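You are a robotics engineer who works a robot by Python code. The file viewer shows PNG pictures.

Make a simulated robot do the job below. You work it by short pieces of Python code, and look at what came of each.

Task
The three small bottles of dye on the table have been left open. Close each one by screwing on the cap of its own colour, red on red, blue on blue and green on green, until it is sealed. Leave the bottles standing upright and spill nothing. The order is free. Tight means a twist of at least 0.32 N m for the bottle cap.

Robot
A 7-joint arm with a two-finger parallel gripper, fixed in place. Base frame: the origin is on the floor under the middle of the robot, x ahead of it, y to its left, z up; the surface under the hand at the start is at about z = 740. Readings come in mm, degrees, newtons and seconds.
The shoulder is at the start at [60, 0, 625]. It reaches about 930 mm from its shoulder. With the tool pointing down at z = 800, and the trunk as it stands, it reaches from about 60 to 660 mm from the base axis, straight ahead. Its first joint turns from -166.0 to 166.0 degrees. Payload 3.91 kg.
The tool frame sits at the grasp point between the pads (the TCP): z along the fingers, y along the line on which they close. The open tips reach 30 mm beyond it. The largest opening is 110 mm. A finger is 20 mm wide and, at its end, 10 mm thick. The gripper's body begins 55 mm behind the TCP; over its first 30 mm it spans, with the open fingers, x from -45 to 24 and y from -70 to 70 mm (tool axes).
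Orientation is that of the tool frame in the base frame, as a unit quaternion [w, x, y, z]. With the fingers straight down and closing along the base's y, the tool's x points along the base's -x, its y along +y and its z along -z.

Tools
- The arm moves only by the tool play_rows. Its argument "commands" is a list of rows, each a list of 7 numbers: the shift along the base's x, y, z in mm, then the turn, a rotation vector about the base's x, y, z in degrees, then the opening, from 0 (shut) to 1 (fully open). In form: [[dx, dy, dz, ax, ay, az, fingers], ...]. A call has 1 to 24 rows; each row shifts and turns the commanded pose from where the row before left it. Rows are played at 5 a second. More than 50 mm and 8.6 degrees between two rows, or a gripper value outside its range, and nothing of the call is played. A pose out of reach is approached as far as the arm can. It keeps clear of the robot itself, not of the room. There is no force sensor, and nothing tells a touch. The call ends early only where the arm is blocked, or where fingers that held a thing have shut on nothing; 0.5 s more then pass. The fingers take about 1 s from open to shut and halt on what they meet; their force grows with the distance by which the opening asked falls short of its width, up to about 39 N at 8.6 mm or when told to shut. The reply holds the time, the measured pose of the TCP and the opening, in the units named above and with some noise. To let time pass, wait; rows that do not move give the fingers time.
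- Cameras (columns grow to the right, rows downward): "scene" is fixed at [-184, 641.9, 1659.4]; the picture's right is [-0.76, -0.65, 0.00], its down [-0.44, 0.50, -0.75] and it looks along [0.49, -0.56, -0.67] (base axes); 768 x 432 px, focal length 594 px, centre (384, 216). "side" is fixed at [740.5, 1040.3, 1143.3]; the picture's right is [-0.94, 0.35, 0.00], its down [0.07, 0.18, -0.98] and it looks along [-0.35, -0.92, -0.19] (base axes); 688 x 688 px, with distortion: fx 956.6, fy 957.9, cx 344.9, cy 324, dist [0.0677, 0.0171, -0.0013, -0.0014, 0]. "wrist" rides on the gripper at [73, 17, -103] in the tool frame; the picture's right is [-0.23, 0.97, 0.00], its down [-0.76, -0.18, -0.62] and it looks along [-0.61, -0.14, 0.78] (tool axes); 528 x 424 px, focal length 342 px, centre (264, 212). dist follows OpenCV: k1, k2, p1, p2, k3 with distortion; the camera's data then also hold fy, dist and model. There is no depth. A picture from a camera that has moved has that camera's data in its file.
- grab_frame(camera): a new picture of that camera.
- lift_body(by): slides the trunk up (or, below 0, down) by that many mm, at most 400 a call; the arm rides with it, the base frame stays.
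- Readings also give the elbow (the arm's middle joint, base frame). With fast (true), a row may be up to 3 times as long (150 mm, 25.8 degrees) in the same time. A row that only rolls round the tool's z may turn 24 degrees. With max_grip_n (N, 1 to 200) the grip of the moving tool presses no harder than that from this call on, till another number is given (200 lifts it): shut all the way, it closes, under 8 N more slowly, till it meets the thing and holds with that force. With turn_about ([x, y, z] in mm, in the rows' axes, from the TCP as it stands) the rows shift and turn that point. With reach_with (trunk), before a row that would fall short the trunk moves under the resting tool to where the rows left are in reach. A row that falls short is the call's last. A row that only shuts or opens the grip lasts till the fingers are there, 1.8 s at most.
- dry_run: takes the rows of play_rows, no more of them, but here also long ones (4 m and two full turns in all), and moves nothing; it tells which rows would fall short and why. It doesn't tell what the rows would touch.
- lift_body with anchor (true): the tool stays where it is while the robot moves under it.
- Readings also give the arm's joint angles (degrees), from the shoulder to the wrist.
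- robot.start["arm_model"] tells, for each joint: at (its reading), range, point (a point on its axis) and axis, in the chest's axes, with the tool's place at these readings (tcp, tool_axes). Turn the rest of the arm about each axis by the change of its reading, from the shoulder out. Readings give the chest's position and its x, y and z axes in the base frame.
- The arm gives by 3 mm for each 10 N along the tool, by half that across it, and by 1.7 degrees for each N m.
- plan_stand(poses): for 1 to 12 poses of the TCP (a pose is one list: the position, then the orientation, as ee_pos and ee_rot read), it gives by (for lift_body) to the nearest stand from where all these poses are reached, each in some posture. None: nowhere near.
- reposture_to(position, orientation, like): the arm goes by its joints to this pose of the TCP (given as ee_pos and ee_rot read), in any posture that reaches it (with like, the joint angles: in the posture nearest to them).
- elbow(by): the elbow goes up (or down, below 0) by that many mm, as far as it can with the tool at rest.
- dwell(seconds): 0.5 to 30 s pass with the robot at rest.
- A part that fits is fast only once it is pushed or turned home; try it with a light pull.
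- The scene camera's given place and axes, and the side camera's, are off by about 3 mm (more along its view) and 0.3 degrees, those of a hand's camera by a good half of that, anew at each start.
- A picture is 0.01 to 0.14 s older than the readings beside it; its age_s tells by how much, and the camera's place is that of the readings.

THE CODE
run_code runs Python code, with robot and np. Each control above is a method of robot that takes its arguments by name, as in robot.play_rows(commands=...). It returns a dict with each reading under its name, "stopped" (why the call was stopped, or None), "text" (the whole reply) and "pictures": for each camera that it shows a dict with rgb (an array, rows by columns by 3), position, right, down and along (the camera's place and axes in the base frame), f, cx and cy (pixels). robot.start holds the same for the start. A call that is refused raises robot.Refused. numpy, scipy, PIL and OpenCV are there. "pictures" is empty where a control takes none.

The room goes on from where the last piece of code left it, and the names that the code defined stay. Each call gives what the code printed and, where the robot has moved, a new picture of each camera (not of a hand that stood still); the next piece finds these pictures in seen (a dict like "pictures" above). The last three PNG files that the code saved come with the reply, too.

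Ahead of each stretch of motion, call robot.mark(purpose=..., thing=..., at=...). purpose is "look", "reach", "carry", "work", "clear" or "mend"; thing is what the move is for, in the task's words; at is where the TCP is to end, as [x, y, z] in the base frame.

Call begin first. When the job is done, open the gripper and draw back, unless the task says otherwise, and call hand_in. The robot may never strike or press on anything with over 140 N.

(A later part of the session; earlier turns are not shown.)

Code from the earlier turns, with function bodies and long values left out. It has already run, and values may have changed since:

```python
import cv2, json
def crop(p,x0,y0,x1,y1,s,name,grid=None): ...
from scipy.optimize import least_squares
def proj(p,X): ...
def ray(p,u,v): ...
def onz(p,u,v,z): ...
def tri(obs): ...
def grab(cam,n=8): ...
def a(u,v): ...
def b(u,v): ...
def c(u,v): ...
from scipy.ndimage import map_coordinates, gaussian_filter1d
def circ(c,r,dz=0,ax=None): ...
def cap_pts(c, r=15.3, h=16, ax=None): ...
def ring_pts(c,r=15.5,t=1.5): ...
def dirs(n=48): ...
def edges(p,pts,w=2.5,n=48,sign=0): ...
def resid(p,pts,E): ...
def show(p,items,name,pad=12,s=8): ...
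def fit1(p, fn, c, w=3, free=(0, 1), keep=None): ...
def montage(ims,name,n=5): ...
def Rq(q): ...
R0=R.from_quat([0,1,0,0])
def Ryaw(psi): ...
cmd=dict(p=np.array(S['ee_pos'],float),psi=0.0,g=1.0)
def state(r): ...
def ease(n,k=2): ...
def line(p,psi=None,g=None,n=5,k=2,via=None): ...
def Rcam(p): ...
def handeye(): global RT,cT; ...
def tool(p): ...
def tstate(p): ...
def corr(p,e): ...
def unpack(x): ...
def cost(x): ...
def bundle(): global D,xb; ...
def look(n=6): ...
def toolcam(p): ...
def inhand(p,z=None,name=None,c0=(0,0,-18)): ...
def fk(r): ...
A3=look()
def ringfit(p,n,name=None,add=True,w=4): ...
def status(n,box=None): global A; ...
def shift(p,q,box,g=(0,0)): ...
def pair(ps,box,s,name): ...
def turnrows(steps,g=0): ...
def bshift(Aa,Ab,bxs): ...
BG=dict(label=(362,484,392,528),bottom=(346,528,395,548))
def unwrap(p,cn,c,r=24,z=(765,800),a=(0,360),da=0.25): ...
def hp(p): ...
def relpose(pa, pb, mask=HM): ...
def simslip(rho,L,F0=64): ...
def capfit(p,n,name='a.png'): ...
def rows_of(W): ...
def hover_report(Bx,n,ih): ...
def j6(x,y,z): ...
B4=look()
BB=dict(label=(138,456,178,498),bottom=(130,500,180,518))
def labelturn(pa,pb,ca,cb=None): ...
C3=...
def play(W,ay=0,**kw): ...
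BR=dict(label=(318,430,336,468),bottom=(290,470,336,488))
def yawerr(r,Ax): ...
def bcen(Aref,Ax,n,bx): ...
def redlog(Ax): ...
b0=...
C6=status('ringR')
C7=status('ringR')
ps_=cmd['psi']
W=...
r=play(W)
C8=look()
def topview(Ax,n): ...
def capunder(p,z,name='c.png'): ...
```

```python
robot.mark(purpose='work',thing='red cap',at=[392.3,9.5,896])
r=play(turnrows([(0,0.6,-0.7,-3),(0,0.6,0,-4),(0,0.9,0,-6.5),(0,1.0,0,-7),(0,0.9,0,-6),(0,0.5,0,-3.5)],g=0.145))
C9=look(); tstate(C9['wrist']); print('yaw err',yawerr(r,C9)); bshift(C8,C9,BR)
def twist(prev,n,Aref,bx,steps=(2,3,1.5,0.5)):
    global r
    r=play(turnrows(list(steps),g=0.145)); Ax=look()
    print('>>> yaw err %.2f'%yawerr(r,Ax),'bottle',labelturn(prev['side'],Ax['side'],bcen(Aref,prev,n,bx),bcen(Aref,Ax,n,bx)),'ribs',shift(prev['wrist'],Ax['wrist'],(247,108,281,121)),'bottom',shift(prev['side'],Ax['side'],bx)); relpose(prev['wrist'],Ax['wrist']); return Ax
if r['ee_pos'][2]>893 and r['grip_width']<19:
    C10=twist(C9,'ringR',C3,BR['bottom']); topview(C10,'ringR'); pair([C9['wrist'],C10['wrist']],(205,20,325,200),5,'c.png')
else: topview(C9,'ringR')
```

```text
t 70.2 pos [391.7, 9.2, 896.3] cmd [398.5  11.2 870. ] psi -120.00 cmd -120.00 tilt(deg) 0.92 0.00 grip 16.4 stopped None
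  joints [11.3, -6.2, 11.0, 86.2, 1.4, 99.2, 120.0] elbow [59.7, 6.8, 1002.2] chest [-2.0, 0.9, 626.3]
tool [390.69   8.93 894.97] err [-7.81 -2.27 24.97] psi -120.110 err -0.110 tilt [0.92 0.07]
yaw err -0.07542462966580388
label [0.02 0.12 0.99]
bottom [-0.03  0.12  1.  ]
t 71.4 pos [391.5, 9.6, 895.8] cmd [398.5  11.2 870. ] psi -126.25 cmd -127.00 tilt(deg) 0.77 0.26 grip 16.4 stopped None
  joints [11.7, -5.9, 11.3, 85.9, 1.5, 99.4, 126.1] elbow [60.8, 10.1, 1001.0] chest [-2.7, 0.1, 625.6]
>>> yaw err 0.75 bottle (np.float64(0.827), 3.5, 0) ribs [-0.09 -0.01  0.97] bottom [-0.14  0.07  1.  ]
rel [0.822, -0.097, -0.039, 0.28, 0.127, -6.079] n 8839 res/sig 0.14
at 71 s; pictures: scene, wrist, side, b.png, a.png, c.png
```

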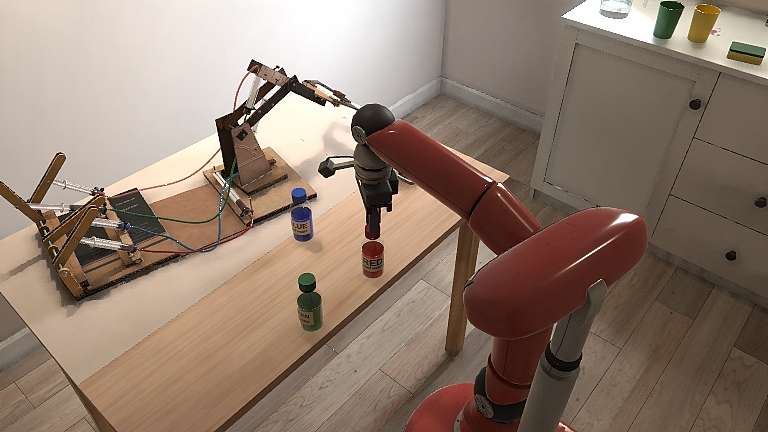

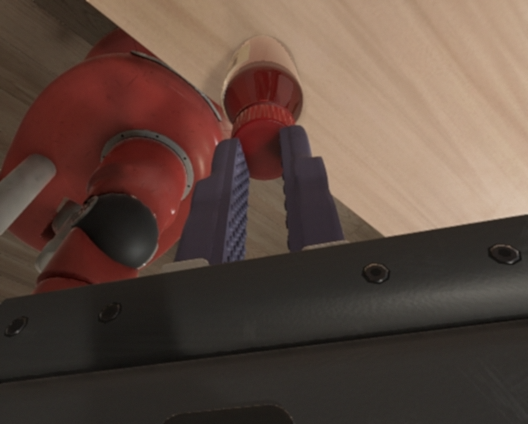

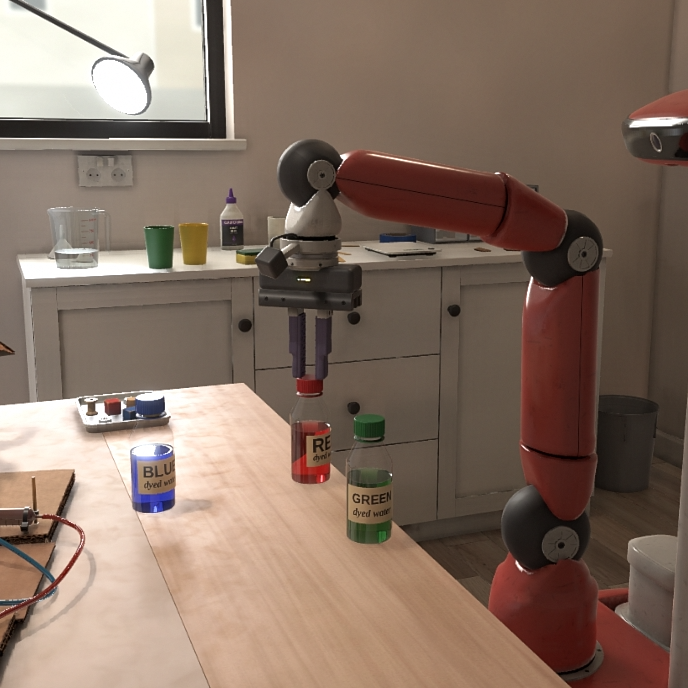

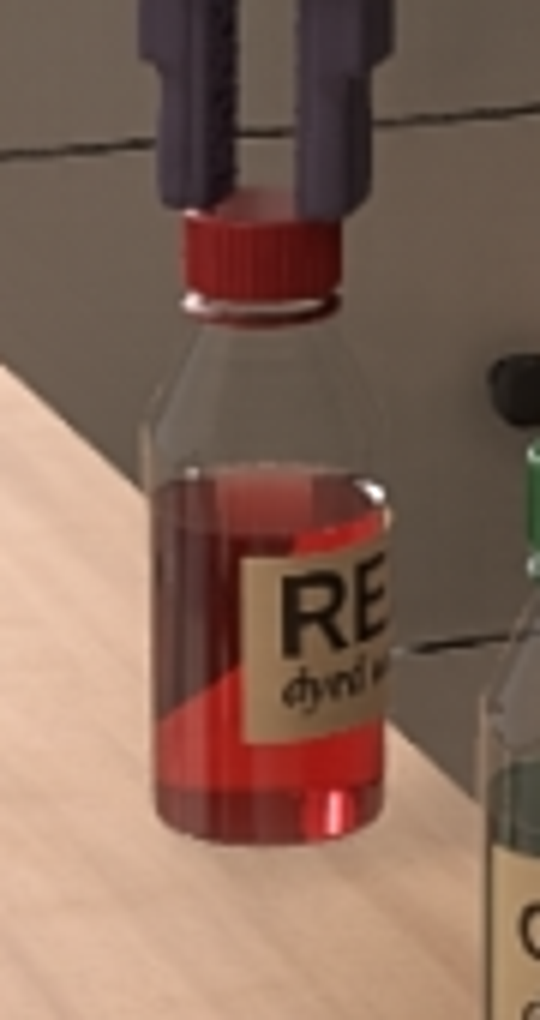

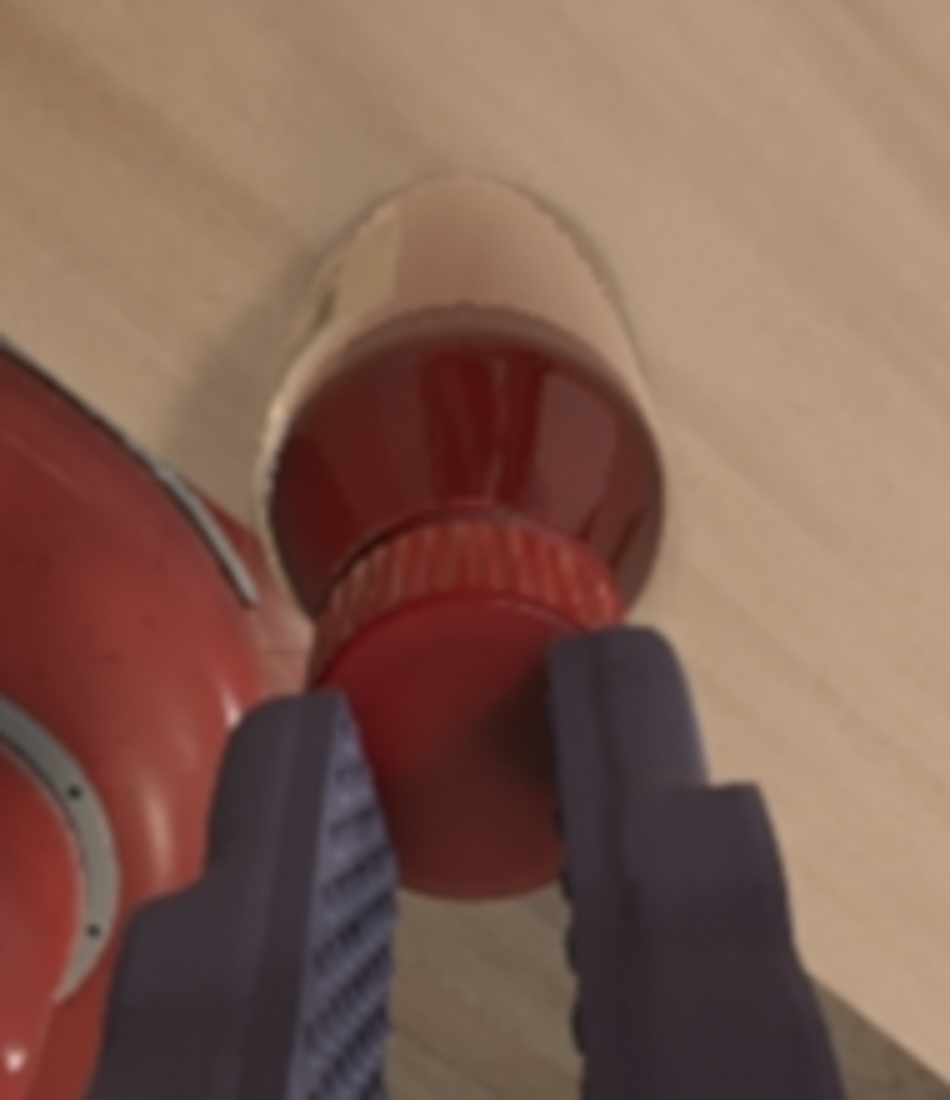

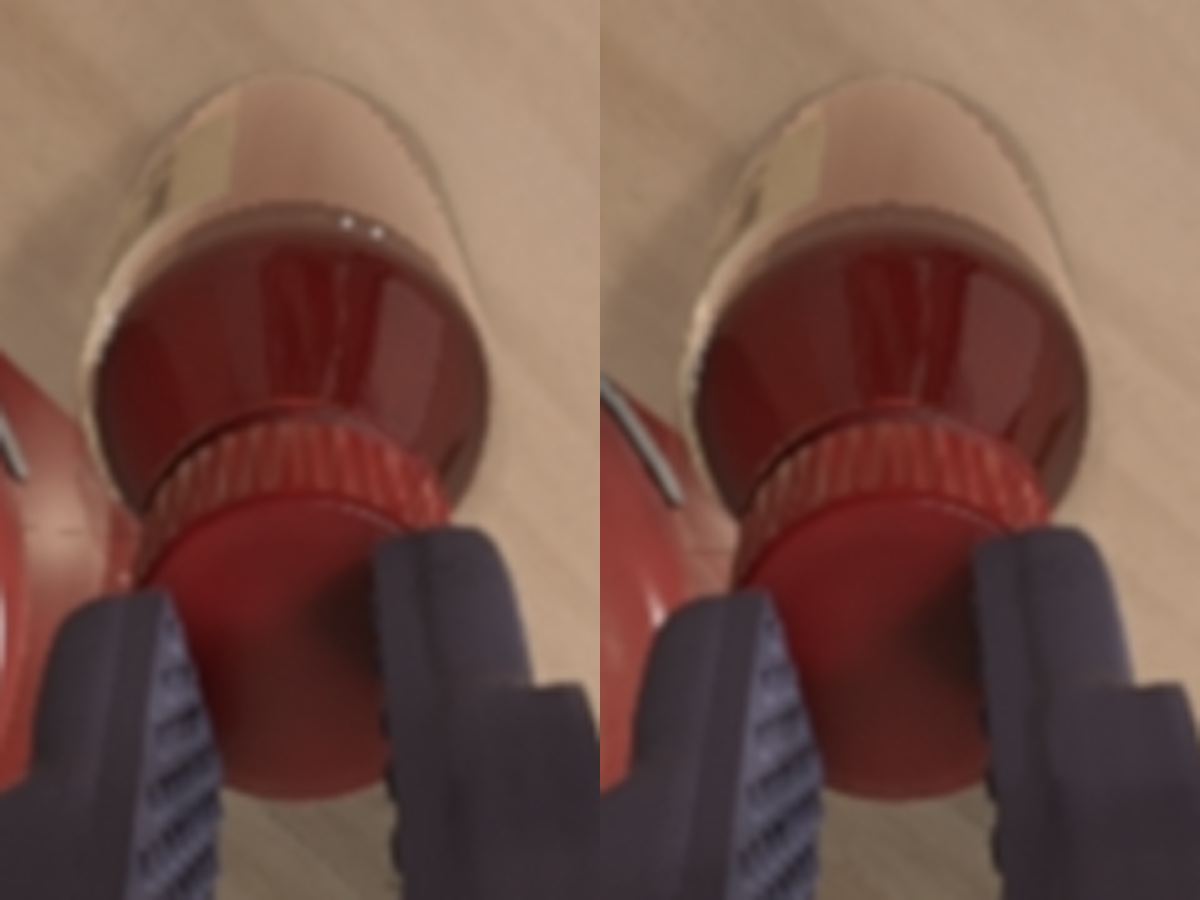

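```python
C11=twist(C10,'ringR',C3,BR['bottom'],steps=((1,0.4,0,-2.5),3,3,1.5,0.5)); topview(C11,'ringR'); print('label',shift(C10['wrist'],C11['wrist'],(230,40,254,70)),shift(C9['wrist'],C10['wrist'],(230,40,254,70)))
```

```text
t 72.2 pos [393.3, 8.6, 898.0] cmd [398.9  11.2 867.5] psi -126.92 cmd -136.00 tilt(deg) 0.82 0.15 grip 16.4 stopped stopped in row 3: the arm was blocked; the commanded pose is now the measured one
  joints [11.8, -6.2, 11.3, 85.4, 1.5, 99.9, 126.7] elbow [57.8, 6.0, 1000.1] chest [-0.7, 0.1, 623.8]
time_s: 72.2
ee_pos: [393.3, 8.6, 898.0]
ee_rot: [0.002, 0.895, 0.447, 0.007]
grip_width: 16.4
joint angles: [11.8, -6.2, 11.3, 85.4, 1.5, 99.9, 126.7]
elbow: [57.8, 6.0, 1000.1]
joints allow a turn about the tool's z of: [40.0, -300.0]
trunk travel left (down, up): [-181.0, 9.0]
chest position: [-0.7, 0.1, 623.8]
chest axes: [[1.0, -0.0002, -0.0004], [0.0002, 1.0, -0.0011], [0.0004, 0.0011, 1.0]]
stopped in row 3: the arm was blocked; the commanded pose is now the measured one
Traceback (most recent call last):
  File "code40", line 2, in <module>
    C11=twist(C10,'ringR',C3,BR['bottom'],steps=((1,0.4,0,-2.5),3,3,1.5,0.5)); topview(C11,'ringR'); print('label',shift(C10['wrist'],C11['wrist'],(230,40,254,70)),shift(C9['wrist'],C10['wrist'],(230,40,254,70)))
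  File "code39", line 7, in twist
    r=play(turnrows(list(steps),g=0.145)); Ax=look()
  File "code34", line 6, in play
    if r['stopped'] or 'out of reach' in r['text']: print(r['text']); raise RuntimeError('call ended early')
                                                                      ^^^^^^^^^^^^^^^^^^^^^^^^^^^^^^^^^^^^^^
RuntimeError: call ended early
at 72 s; pictures: scene, wrist, side
```

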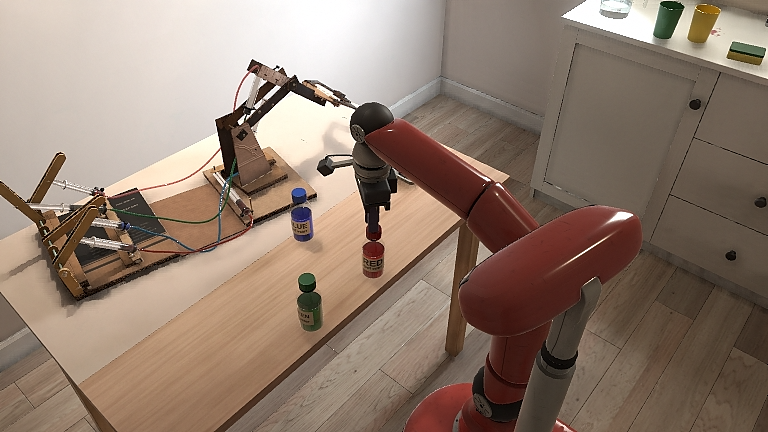

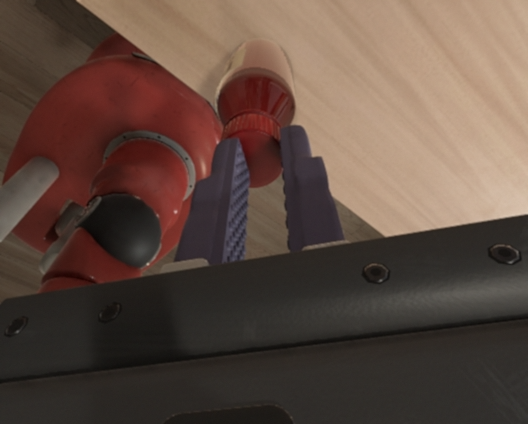

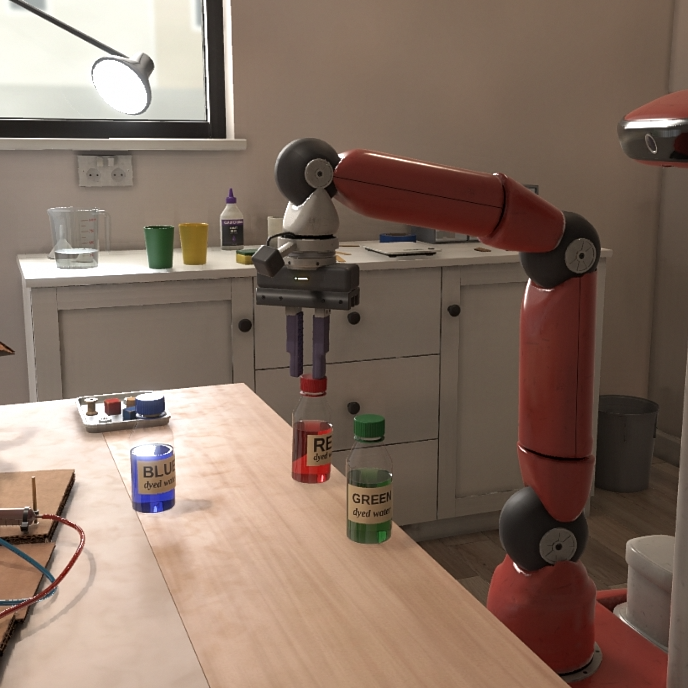

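```python
cmd.update(p=np.array(r['ee_pos']),psi=-126.92); rblk=r
C11=look(); tstate(C11['wrist']); bshift(C10,C11,BR); bshift(seen,C11,BR)
print([ (c_,seen[c_]['age_s'],C11[c_]['age_s']) for c_ in C11])
pair([C8['side'],C10['side'],seen['side'],C11['side']],(280,355,345,495),6,'a.png')
pair([C10['wrist'],seen['wrist'],C11['wrist']],(200,20,325,200),4,'b.png')
pair([C10['scene'],seen['scene'],C11['scene']],(352,205,398,285),10,'c.png')
```

```text
tool [393.13   7.8  898.25] err [ 1.63 -1.8   2.45] psi -127.249 err -0.329 tilt [0.91 0.11]
label [1.01 0.19 0.91]
bottom [ 0.56 -0.65  0.98]
label [ 0.25 -0.04  0.98]
bottom [ 0.14 -0.14  1.  ]
[('scene', 0.046, 0.045), ('side', 0.029, 0.029), ('wrist', 0.027, 0.026)]
at 72 s; pictures: a.png, b.png, c.png
```

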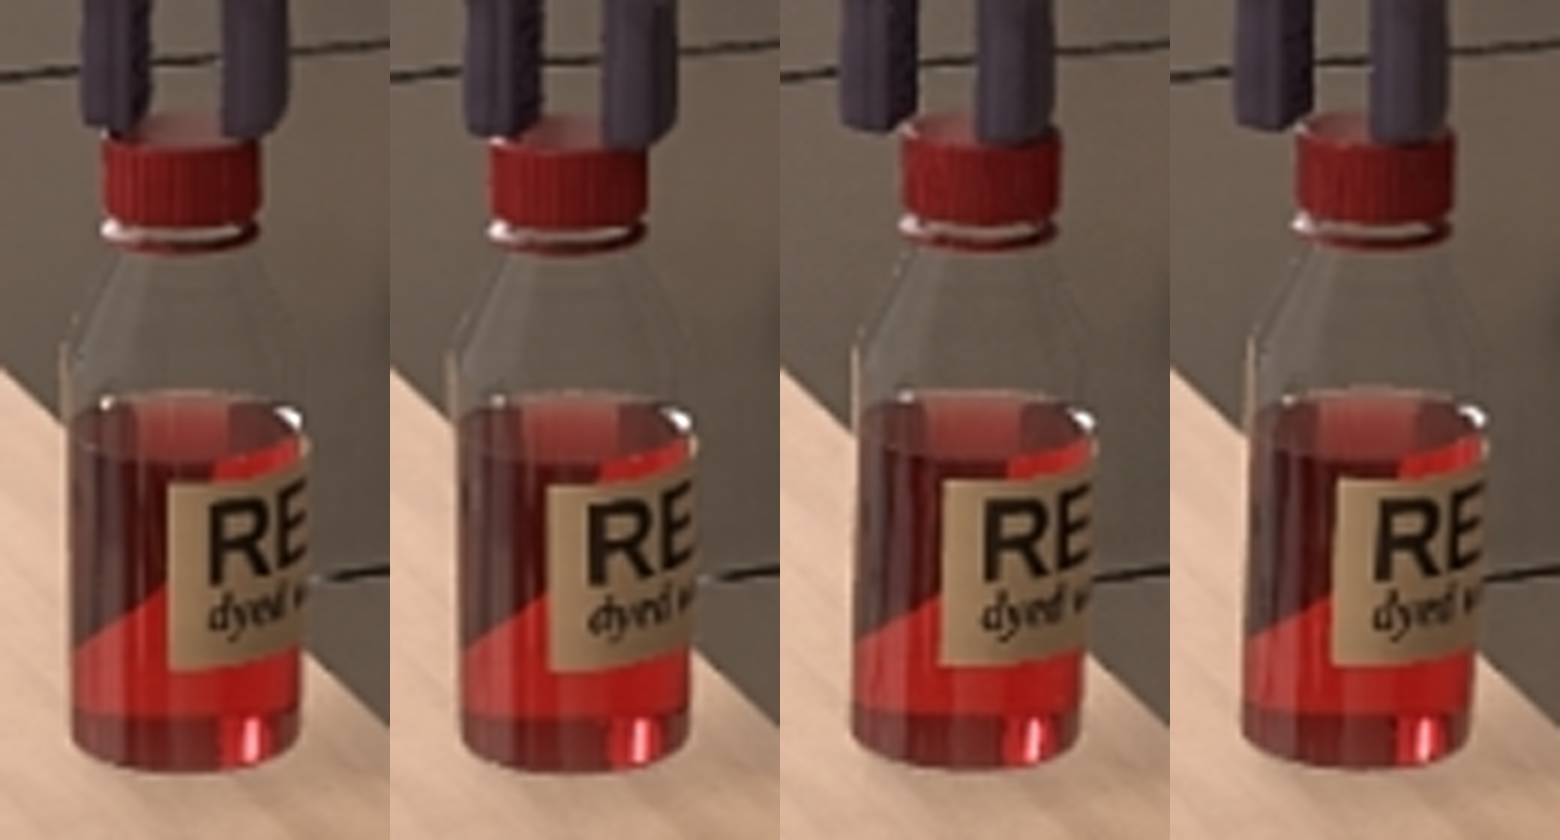

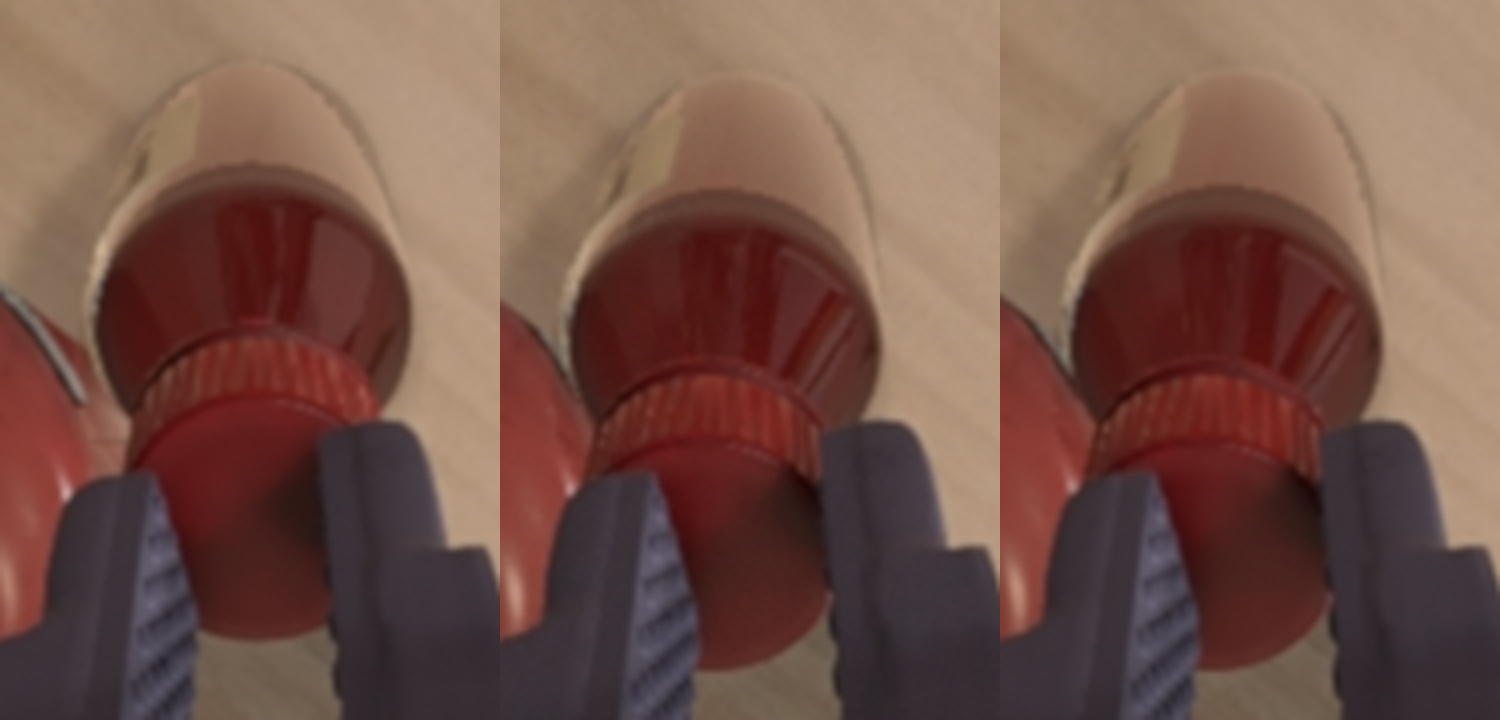

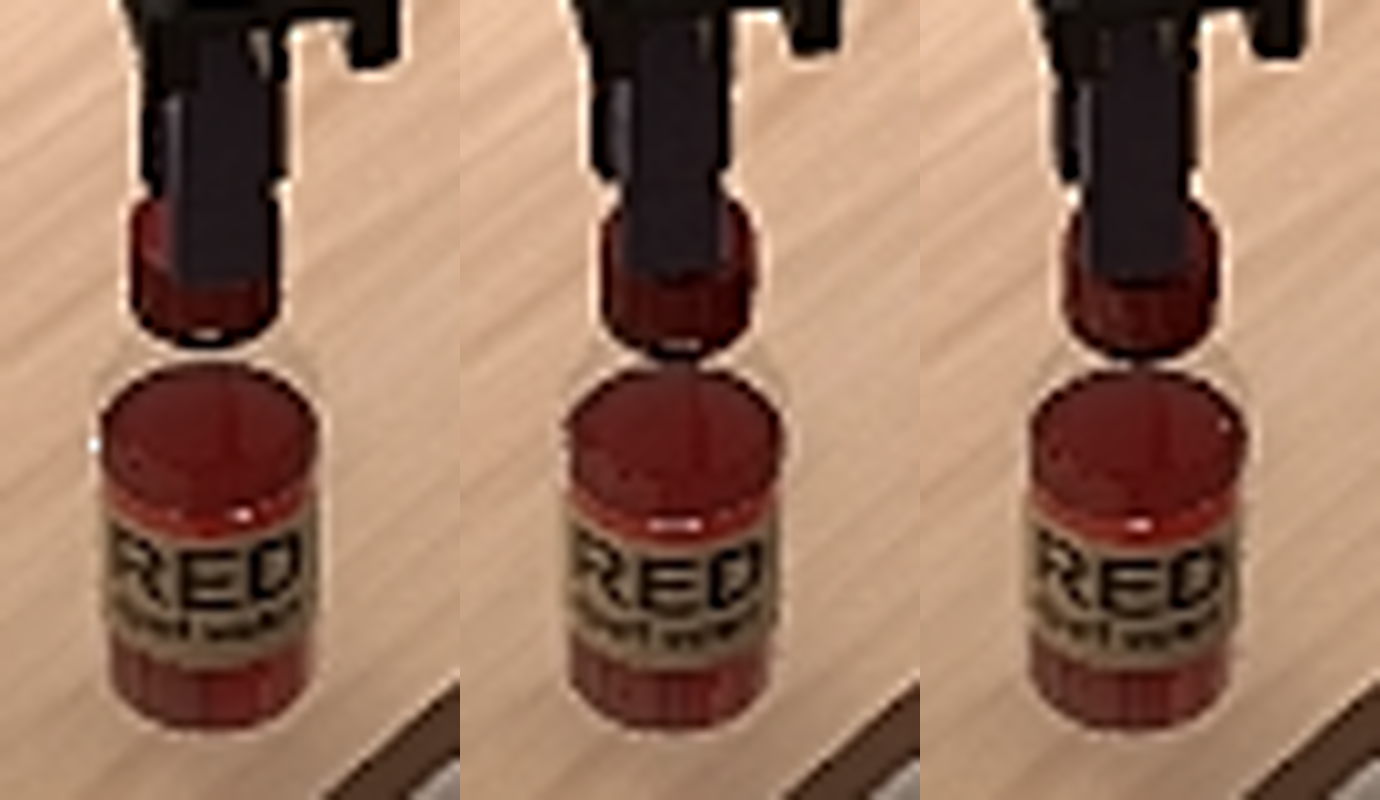

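```python
robot.mark(purpose='mend',thing='red bottle',at=[395,9,903])
cmd.update(p=np.array([393.3,8.4,898.0]),psi=-127.1)
r=play([[394,8.6,898.5,-127.1,0.145],[394.5,8.8,899.5,-127.1,0.145],[394.5,9,901,-127.1,0.145],[394.5,9,904,-127.1,0.145]],ay=0.6)
C12=look(); tstate(C12['wrist']); bshift(C10,C12,BR); topview(C12,'ringR')
```

```text
t 73.5 pos [395.4, 9.8, 901.0] cmd [394.5   9.  904. ] psi -127.28 cmd -127.10 tilt(deg) 0.00 0.26 grip 16.2 stopped None
  joints [11.7, -5.5, 11.5, 84.0, 1.5, 101.3, 127.3] elbow [62.9, 9.4, 1000.0] chest [-0.5, 1.3, 625.2]
tool [395.84   9.15 901.46] err [ 1.34  0.15 -2.54] psi -127.235 err -0.135 tilt [-0.03  0.26]
label [-0.33  0.16  0.96]
bottom [-0.02 -0.03  1.  ]
at 74 s; pictures: scene, wrist, side, b.png, a.png
```

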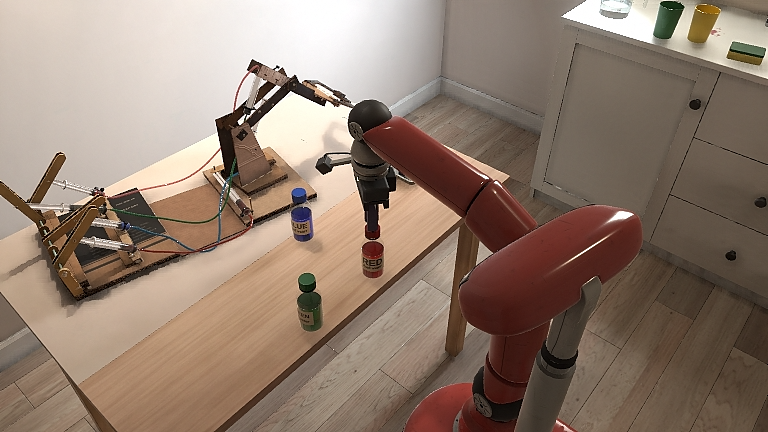

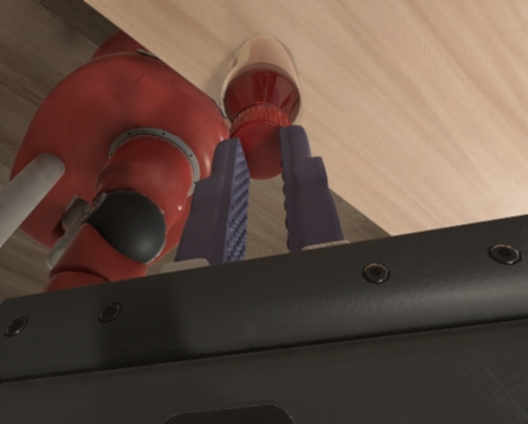

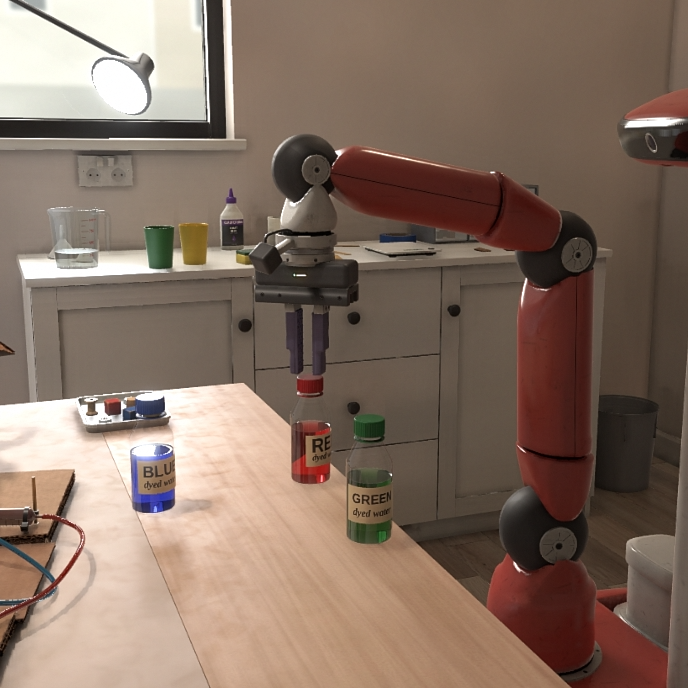

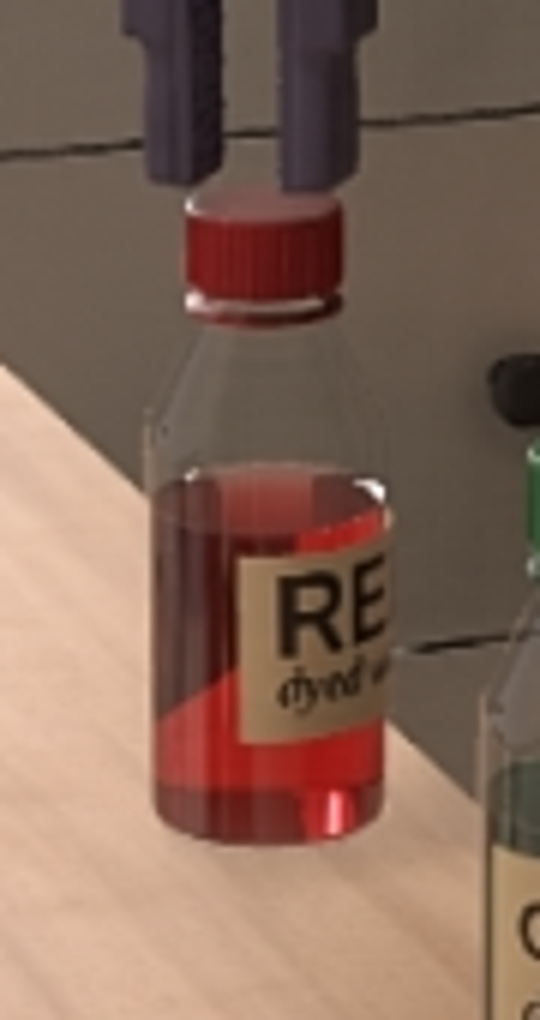

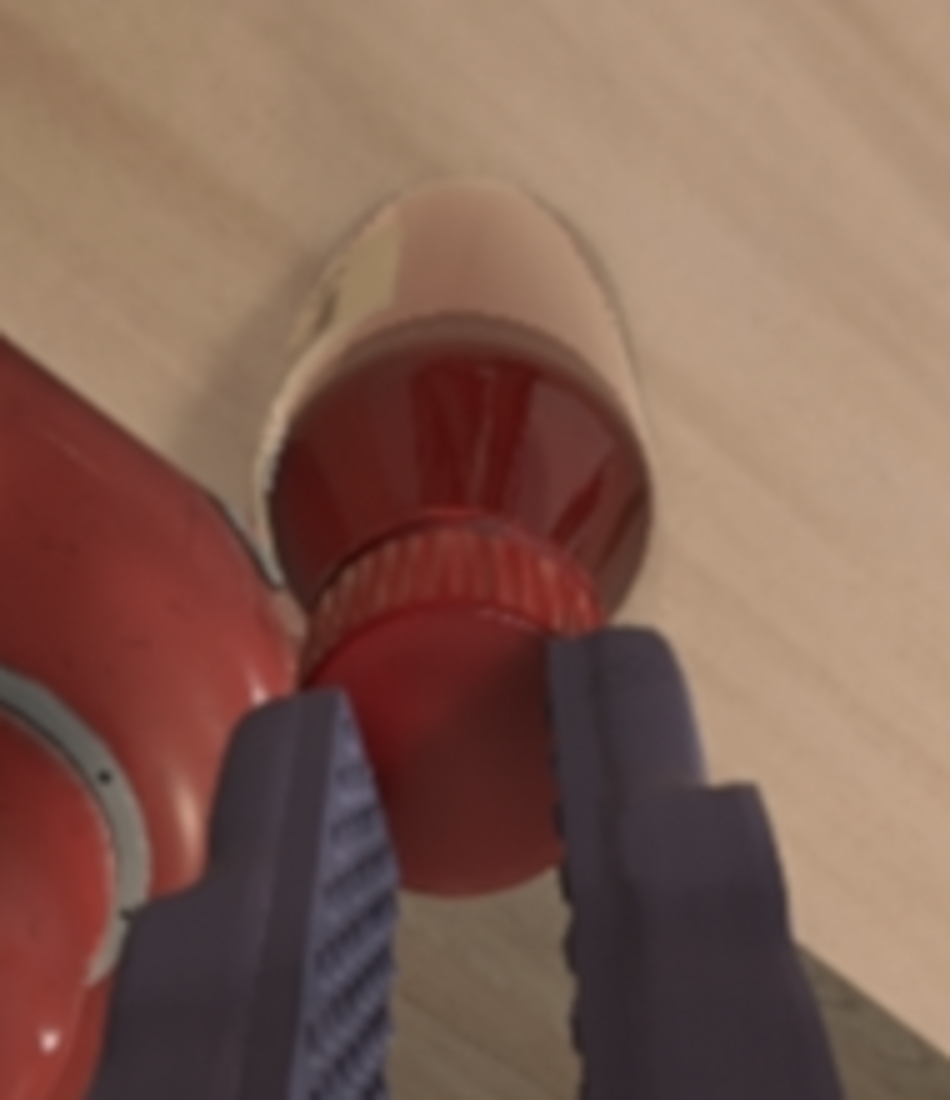

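```python
def ribs(p,z,c0):
    q=toolcam(p); fn=lambda c:cap_pts(c,D['r'],D['h'])
    cc,E,rs=fit1(q,fn,[*c0,z],w=3,keep=lambda E:((E[:,3]<-0.2)|(E[:,3]>0.8)))
    s=least_squares(lambda x:resid(q,fn([x[0],x[1],z]),E)-0.3,cc[:2],loss='soft_l1',f_scale=.3); c_=s.x
    aa=np.arange(167-55,167+55,0.25); AA,ZZ=np.meshgrid(np.radians(aa),z-np.arange(2,15,.25))
    P=np.stack([c_[0]+15*np.cos(AA),c_[1]+15*np.sin(AA),ZZ],-1).reshape(-1,3); uv=(proj(q,P)-.5).reshape(*AA.shape,2).astype(np.float32)
    U=cv2.remap(p['rgb'].astype(np.float32),uv[...,0],uv[...,1],cv2.INTER_CUBIC); g=U.mean((0,2)); g=(g-gaussian_filter1d(g,30))*np.hanning(len(g))
    M=tool(p)[1].as_matrix(); psi=np.degrees(np.arctan2(-M[1,0],-M[0,0]))
    sp={N:np.sum(g*np.exp(1j*N*np.radians(aa+psi))) for N in range(24,64)}
    return c_,sp,U,psi
ims=[]
for nm,Ax,z,c0 in [('C8',C8,-32.7,(.5,.9)),('C9',C9,-30,(0,.3)),('C10',C10,-30,(0,.3)),('C12',C12,-35.5,(2.8,-1.5))]:
    c_,sp,U,psi=ribs(Ax['wrist'],z,c0); N=max(sp,key=lambda k:abs(sp[k])); print(nm,c_,N,'psi %.2f'%psi,{n_:round(np.degrees(np.angle(sp[n_]))/n_,2) for n_ in (36,40)}); ims.append(cv2.resize(np.clip(U*1.6,0,255).astype(np.uint8),None,fx=2,fy=2))
montage(ims,'a.png',n=1)
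print(labelturn(C10['side'],C12['side'],bcen(C3,C10,'ringR',BR['bottom']),bcen(C3,C12,'ringR',BR['bottom'])),labelturn(C8['side'],C12['side'],bcen(C3,C8,'ringR',BR['bottom']),bcen(C3,C12,'ringR',BR['bottom'])))
print('green now',bcen(A3,C12,'ringG',BG['bottom']),'blue',bcen(B4,C12,'ringB',BB['bottom']),'red',bcen(C3,C12,'ringR',BR['bottom']))
```

```text
C8 [0.78 0.92] 36 psi -120.08 {36: np.float64(0.91), 40: np.float64(3.78)}
C9 [-0.23  0.59] 36 psi -120.11 {36: np.float64(1.31), 40: np.float64(3.32)}
C10 [-0.23  0.6 ] 36 psi -126.21 {36: np.float64(-4.25), 40: np.float64(-2.62)}
C12 [ 2.33 -1.72] 36 psi -127.23 {36: np.float64(3.32), 40: np.float64(3.94)}
(np.float64(0.916), 1.5, 0) (np.float64(0.802), 5.5, 0)
green now [390.37 188.2  740.  ] blue [581.09  28.68 740.  ] red [392.52   8.57 740.  ]
at 74 s; pictures: a.png
```

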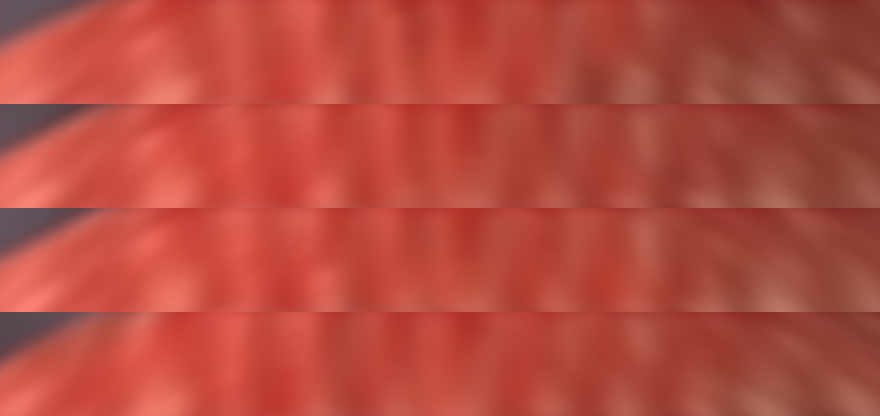

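```python
cmd.update(p=np.array([395.6,9.5,901.3]))
robot.mark(purpose='reach',thing='green cap',at=[390.4,188.2,896])
r=play(line([390.4,188.2,902],psi=-85,n=8,via=[[393,99,925]]))
G1=look(); tstate(G1['wrist']); print('yaw err',yawerr(r,G1)); bshift(C12,G1,BG); topview(G1,'ringG')
zr_=866-(r['ee_pos'][2]+tool(G1['wrist'])[0][2])/2; print(zr_); off=capunder(G1['wrist'],zr_)
```

```text
t 75.6 pos [390.4, 188.3, 900.9] cmd [390.4 188.2 902. ] psi -85.38 cmd -85.00 tilt(deg) 0.08 0.08 grip 16.2 stopped None
  joints [-3.9, 1.7, 26.6, 76.5, -0.5, 101.8, 115.7] elbow [101.7, 22.7, 998.4] chest [-0.5, 1.8, 625.2]
tool [389.22 187.33 901.88] err [-1.18 -0.87 -0.12] psi -85.381 err -0.381 tilt [0.02 0.28]
yaw err -0.3591565965656874
label [-0.01  0.    1.  ]
bottom [-0.01 -0.01  1.  ]
-35.38997100910774
cap in hand frame [0.16 1.26] base [ 1.27 -0.05  0.  ]
at 76 s; pictures: scene, wrist, side, b.png, a.png, c.png
```

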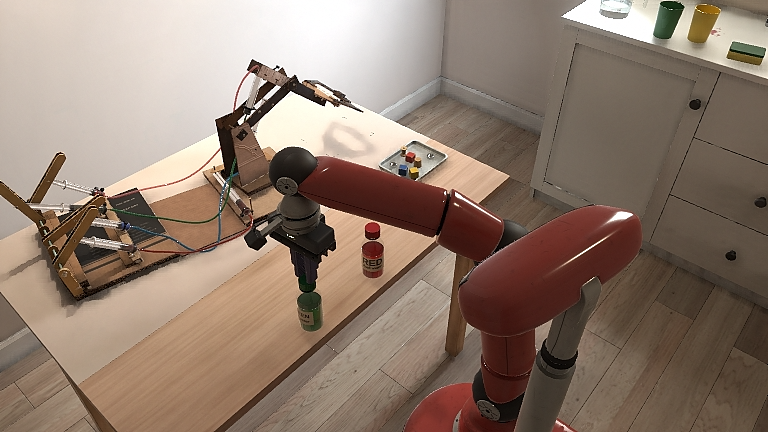

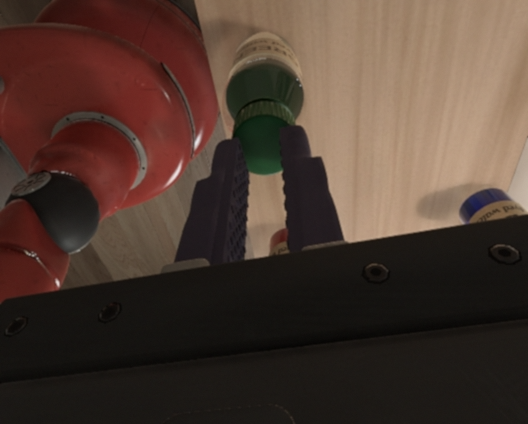

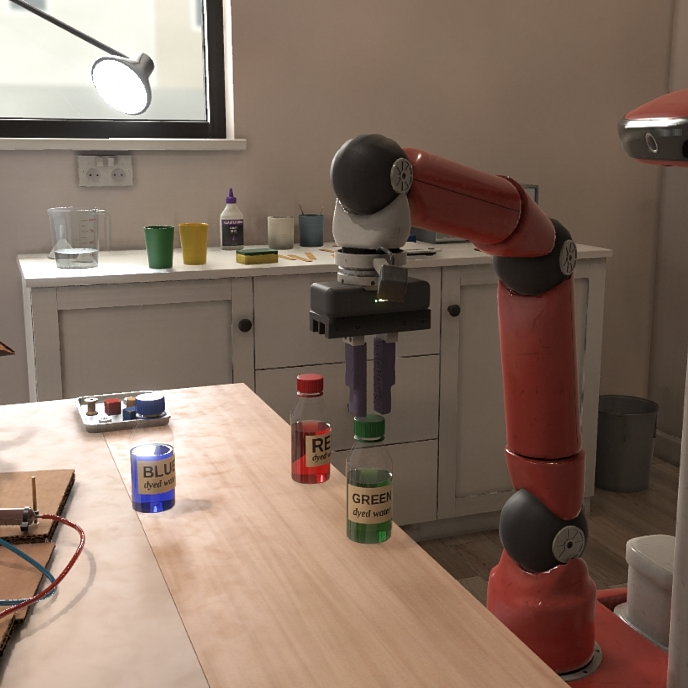

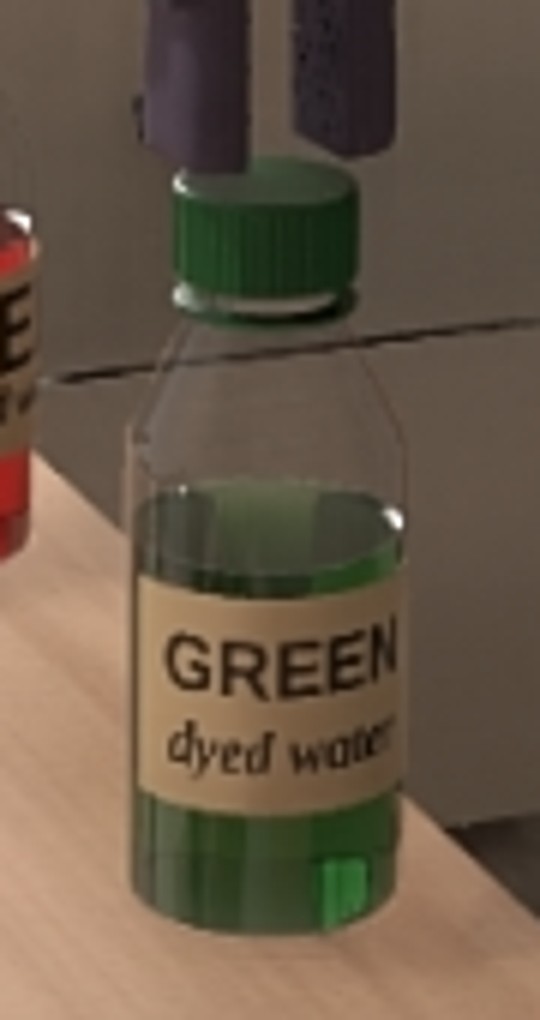

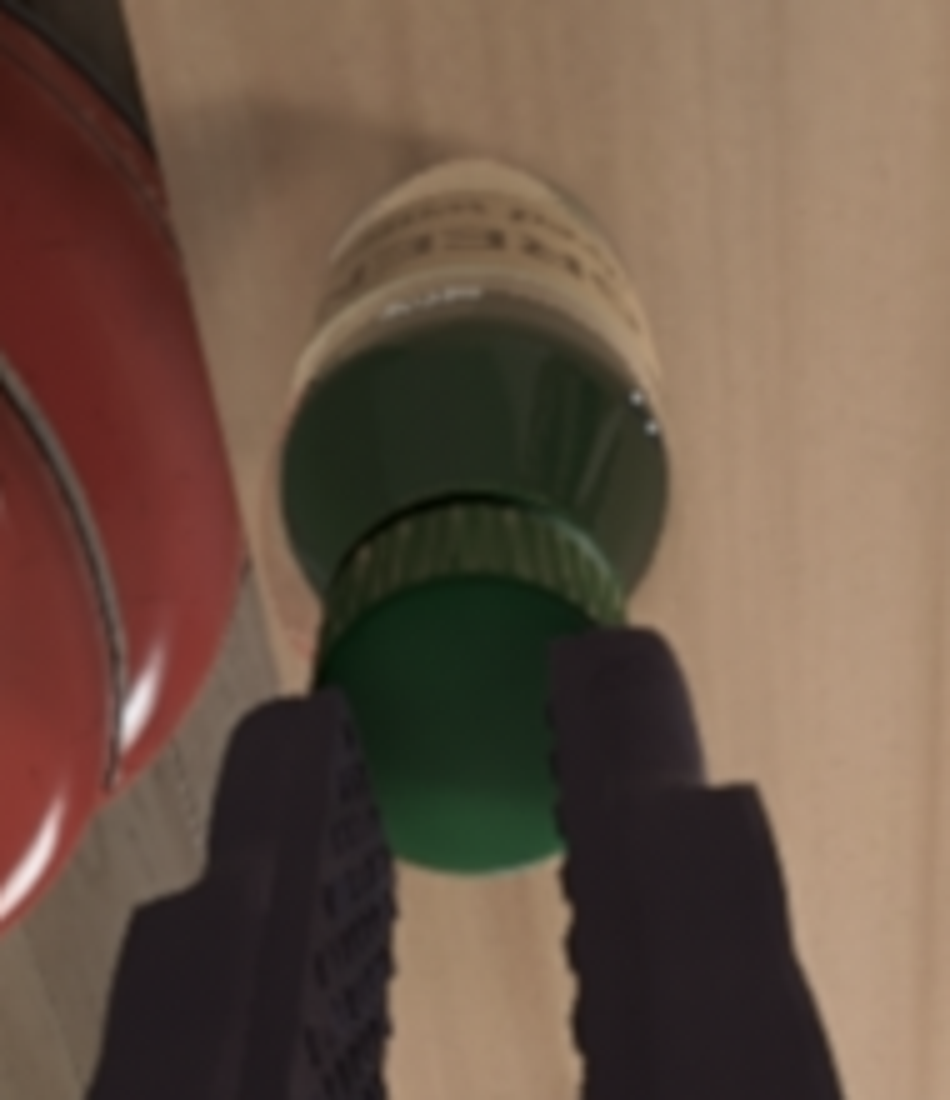

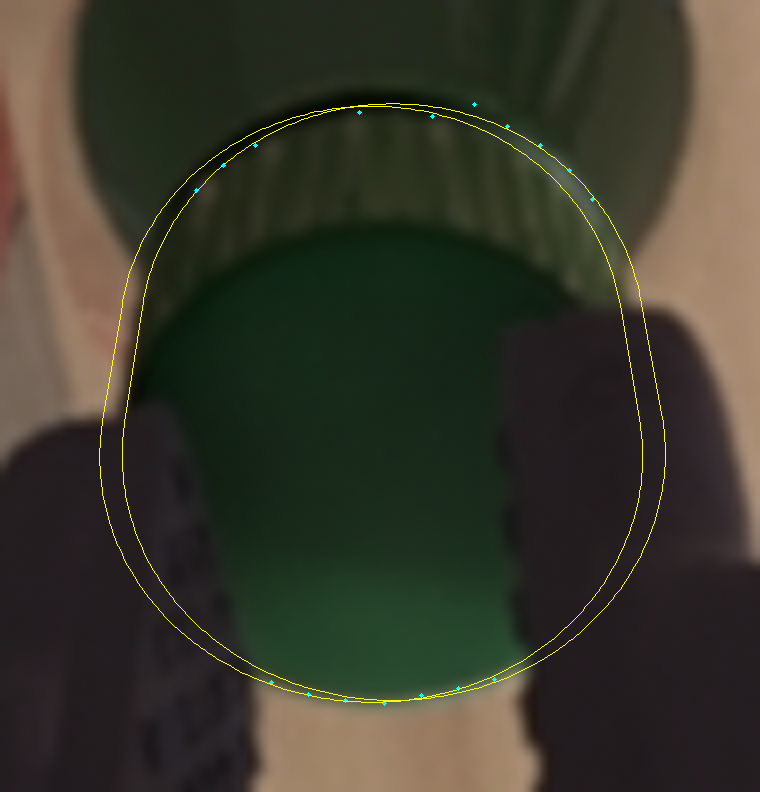

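```python
robot.mark(purpose='work',thing='green cap',at=[390.4,188.2,896])
r=play(turnrows([(0,0.9,0,-3.5),(0,0.4,0.1,-4),(0,1.1,0.5,-6),(0,1.25,0.55,-7),(0,1.1,0.5,-6),(0,0.6,0.3,-3.5)],g=0.145))
G2=look(); tstate(G2['wrist']); print('yaw err',yawerr(r,G2)); bshift(G1,G2,BG)
if r['ee_pos'][2]>893:
    G3=twist(G2,'ringG',A3,BG['bottom'],steps=(2,4,4,1.5,0.5)); topview(G3,'ringG'); print('label',shift(G2['wrist'],G3['wrist'],(243,40,285,55))); pair([G2['wrist'],G3['wrist']],(205,20,325,200),5,'c.png')
```

```text
t 77.0 pos [389.1, 189.4, 895.6] cmd [395.75 190.15 872.  ] psi -85.38 cmd -85.00 tilt(deg) 0.71 0.60 grip 16.2 stopped None
  joints [-3.9, 1.6, 26.5, 78.1, -0.6, 99.7, 115.7] elbow [99.8, 19.8, 1002.2] chest [-2.5, -0.4, 625.9]
tool [390.02 187.2  895.82] err [-5.73 -2.95 23.82] psi -85.426 err -0.426 tilt [0.78 0.53]
yaw err -0.40633267371247445
label [0.15 0.17 0.99]
bottom [0.04 0.13 1.  ]
t 78.4 pos [392.1, 189.3, 896.0] cmd [395.75 190.15 872.  ] psi -96.32 cmd -97.00 tilt(deg) 0.52 0.62 grip 16.2 stopped None
  joints [-4.2, 1.9, 26.2, 77.7, -0.5, 100.0, 126.6] elbow [103.5, 17.7, 1000.2] chest [-2.5, -0.3, 625.4]
>>> yaw err 0.64 bottle (np.float64(0.909), 8.0, 0) ribs [-0.07 -0.01  0.97] bottom [-0.24  0.3   1.  ]
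rel [0.839, -0.504, -0.028, 0.479, 0.418, -10.829] n 6874 res/sig 0.18
label [-0.75  0.55  0.89]
at 78 s; pictures: scene, wrist, side, b.png, a.png, c.png
```

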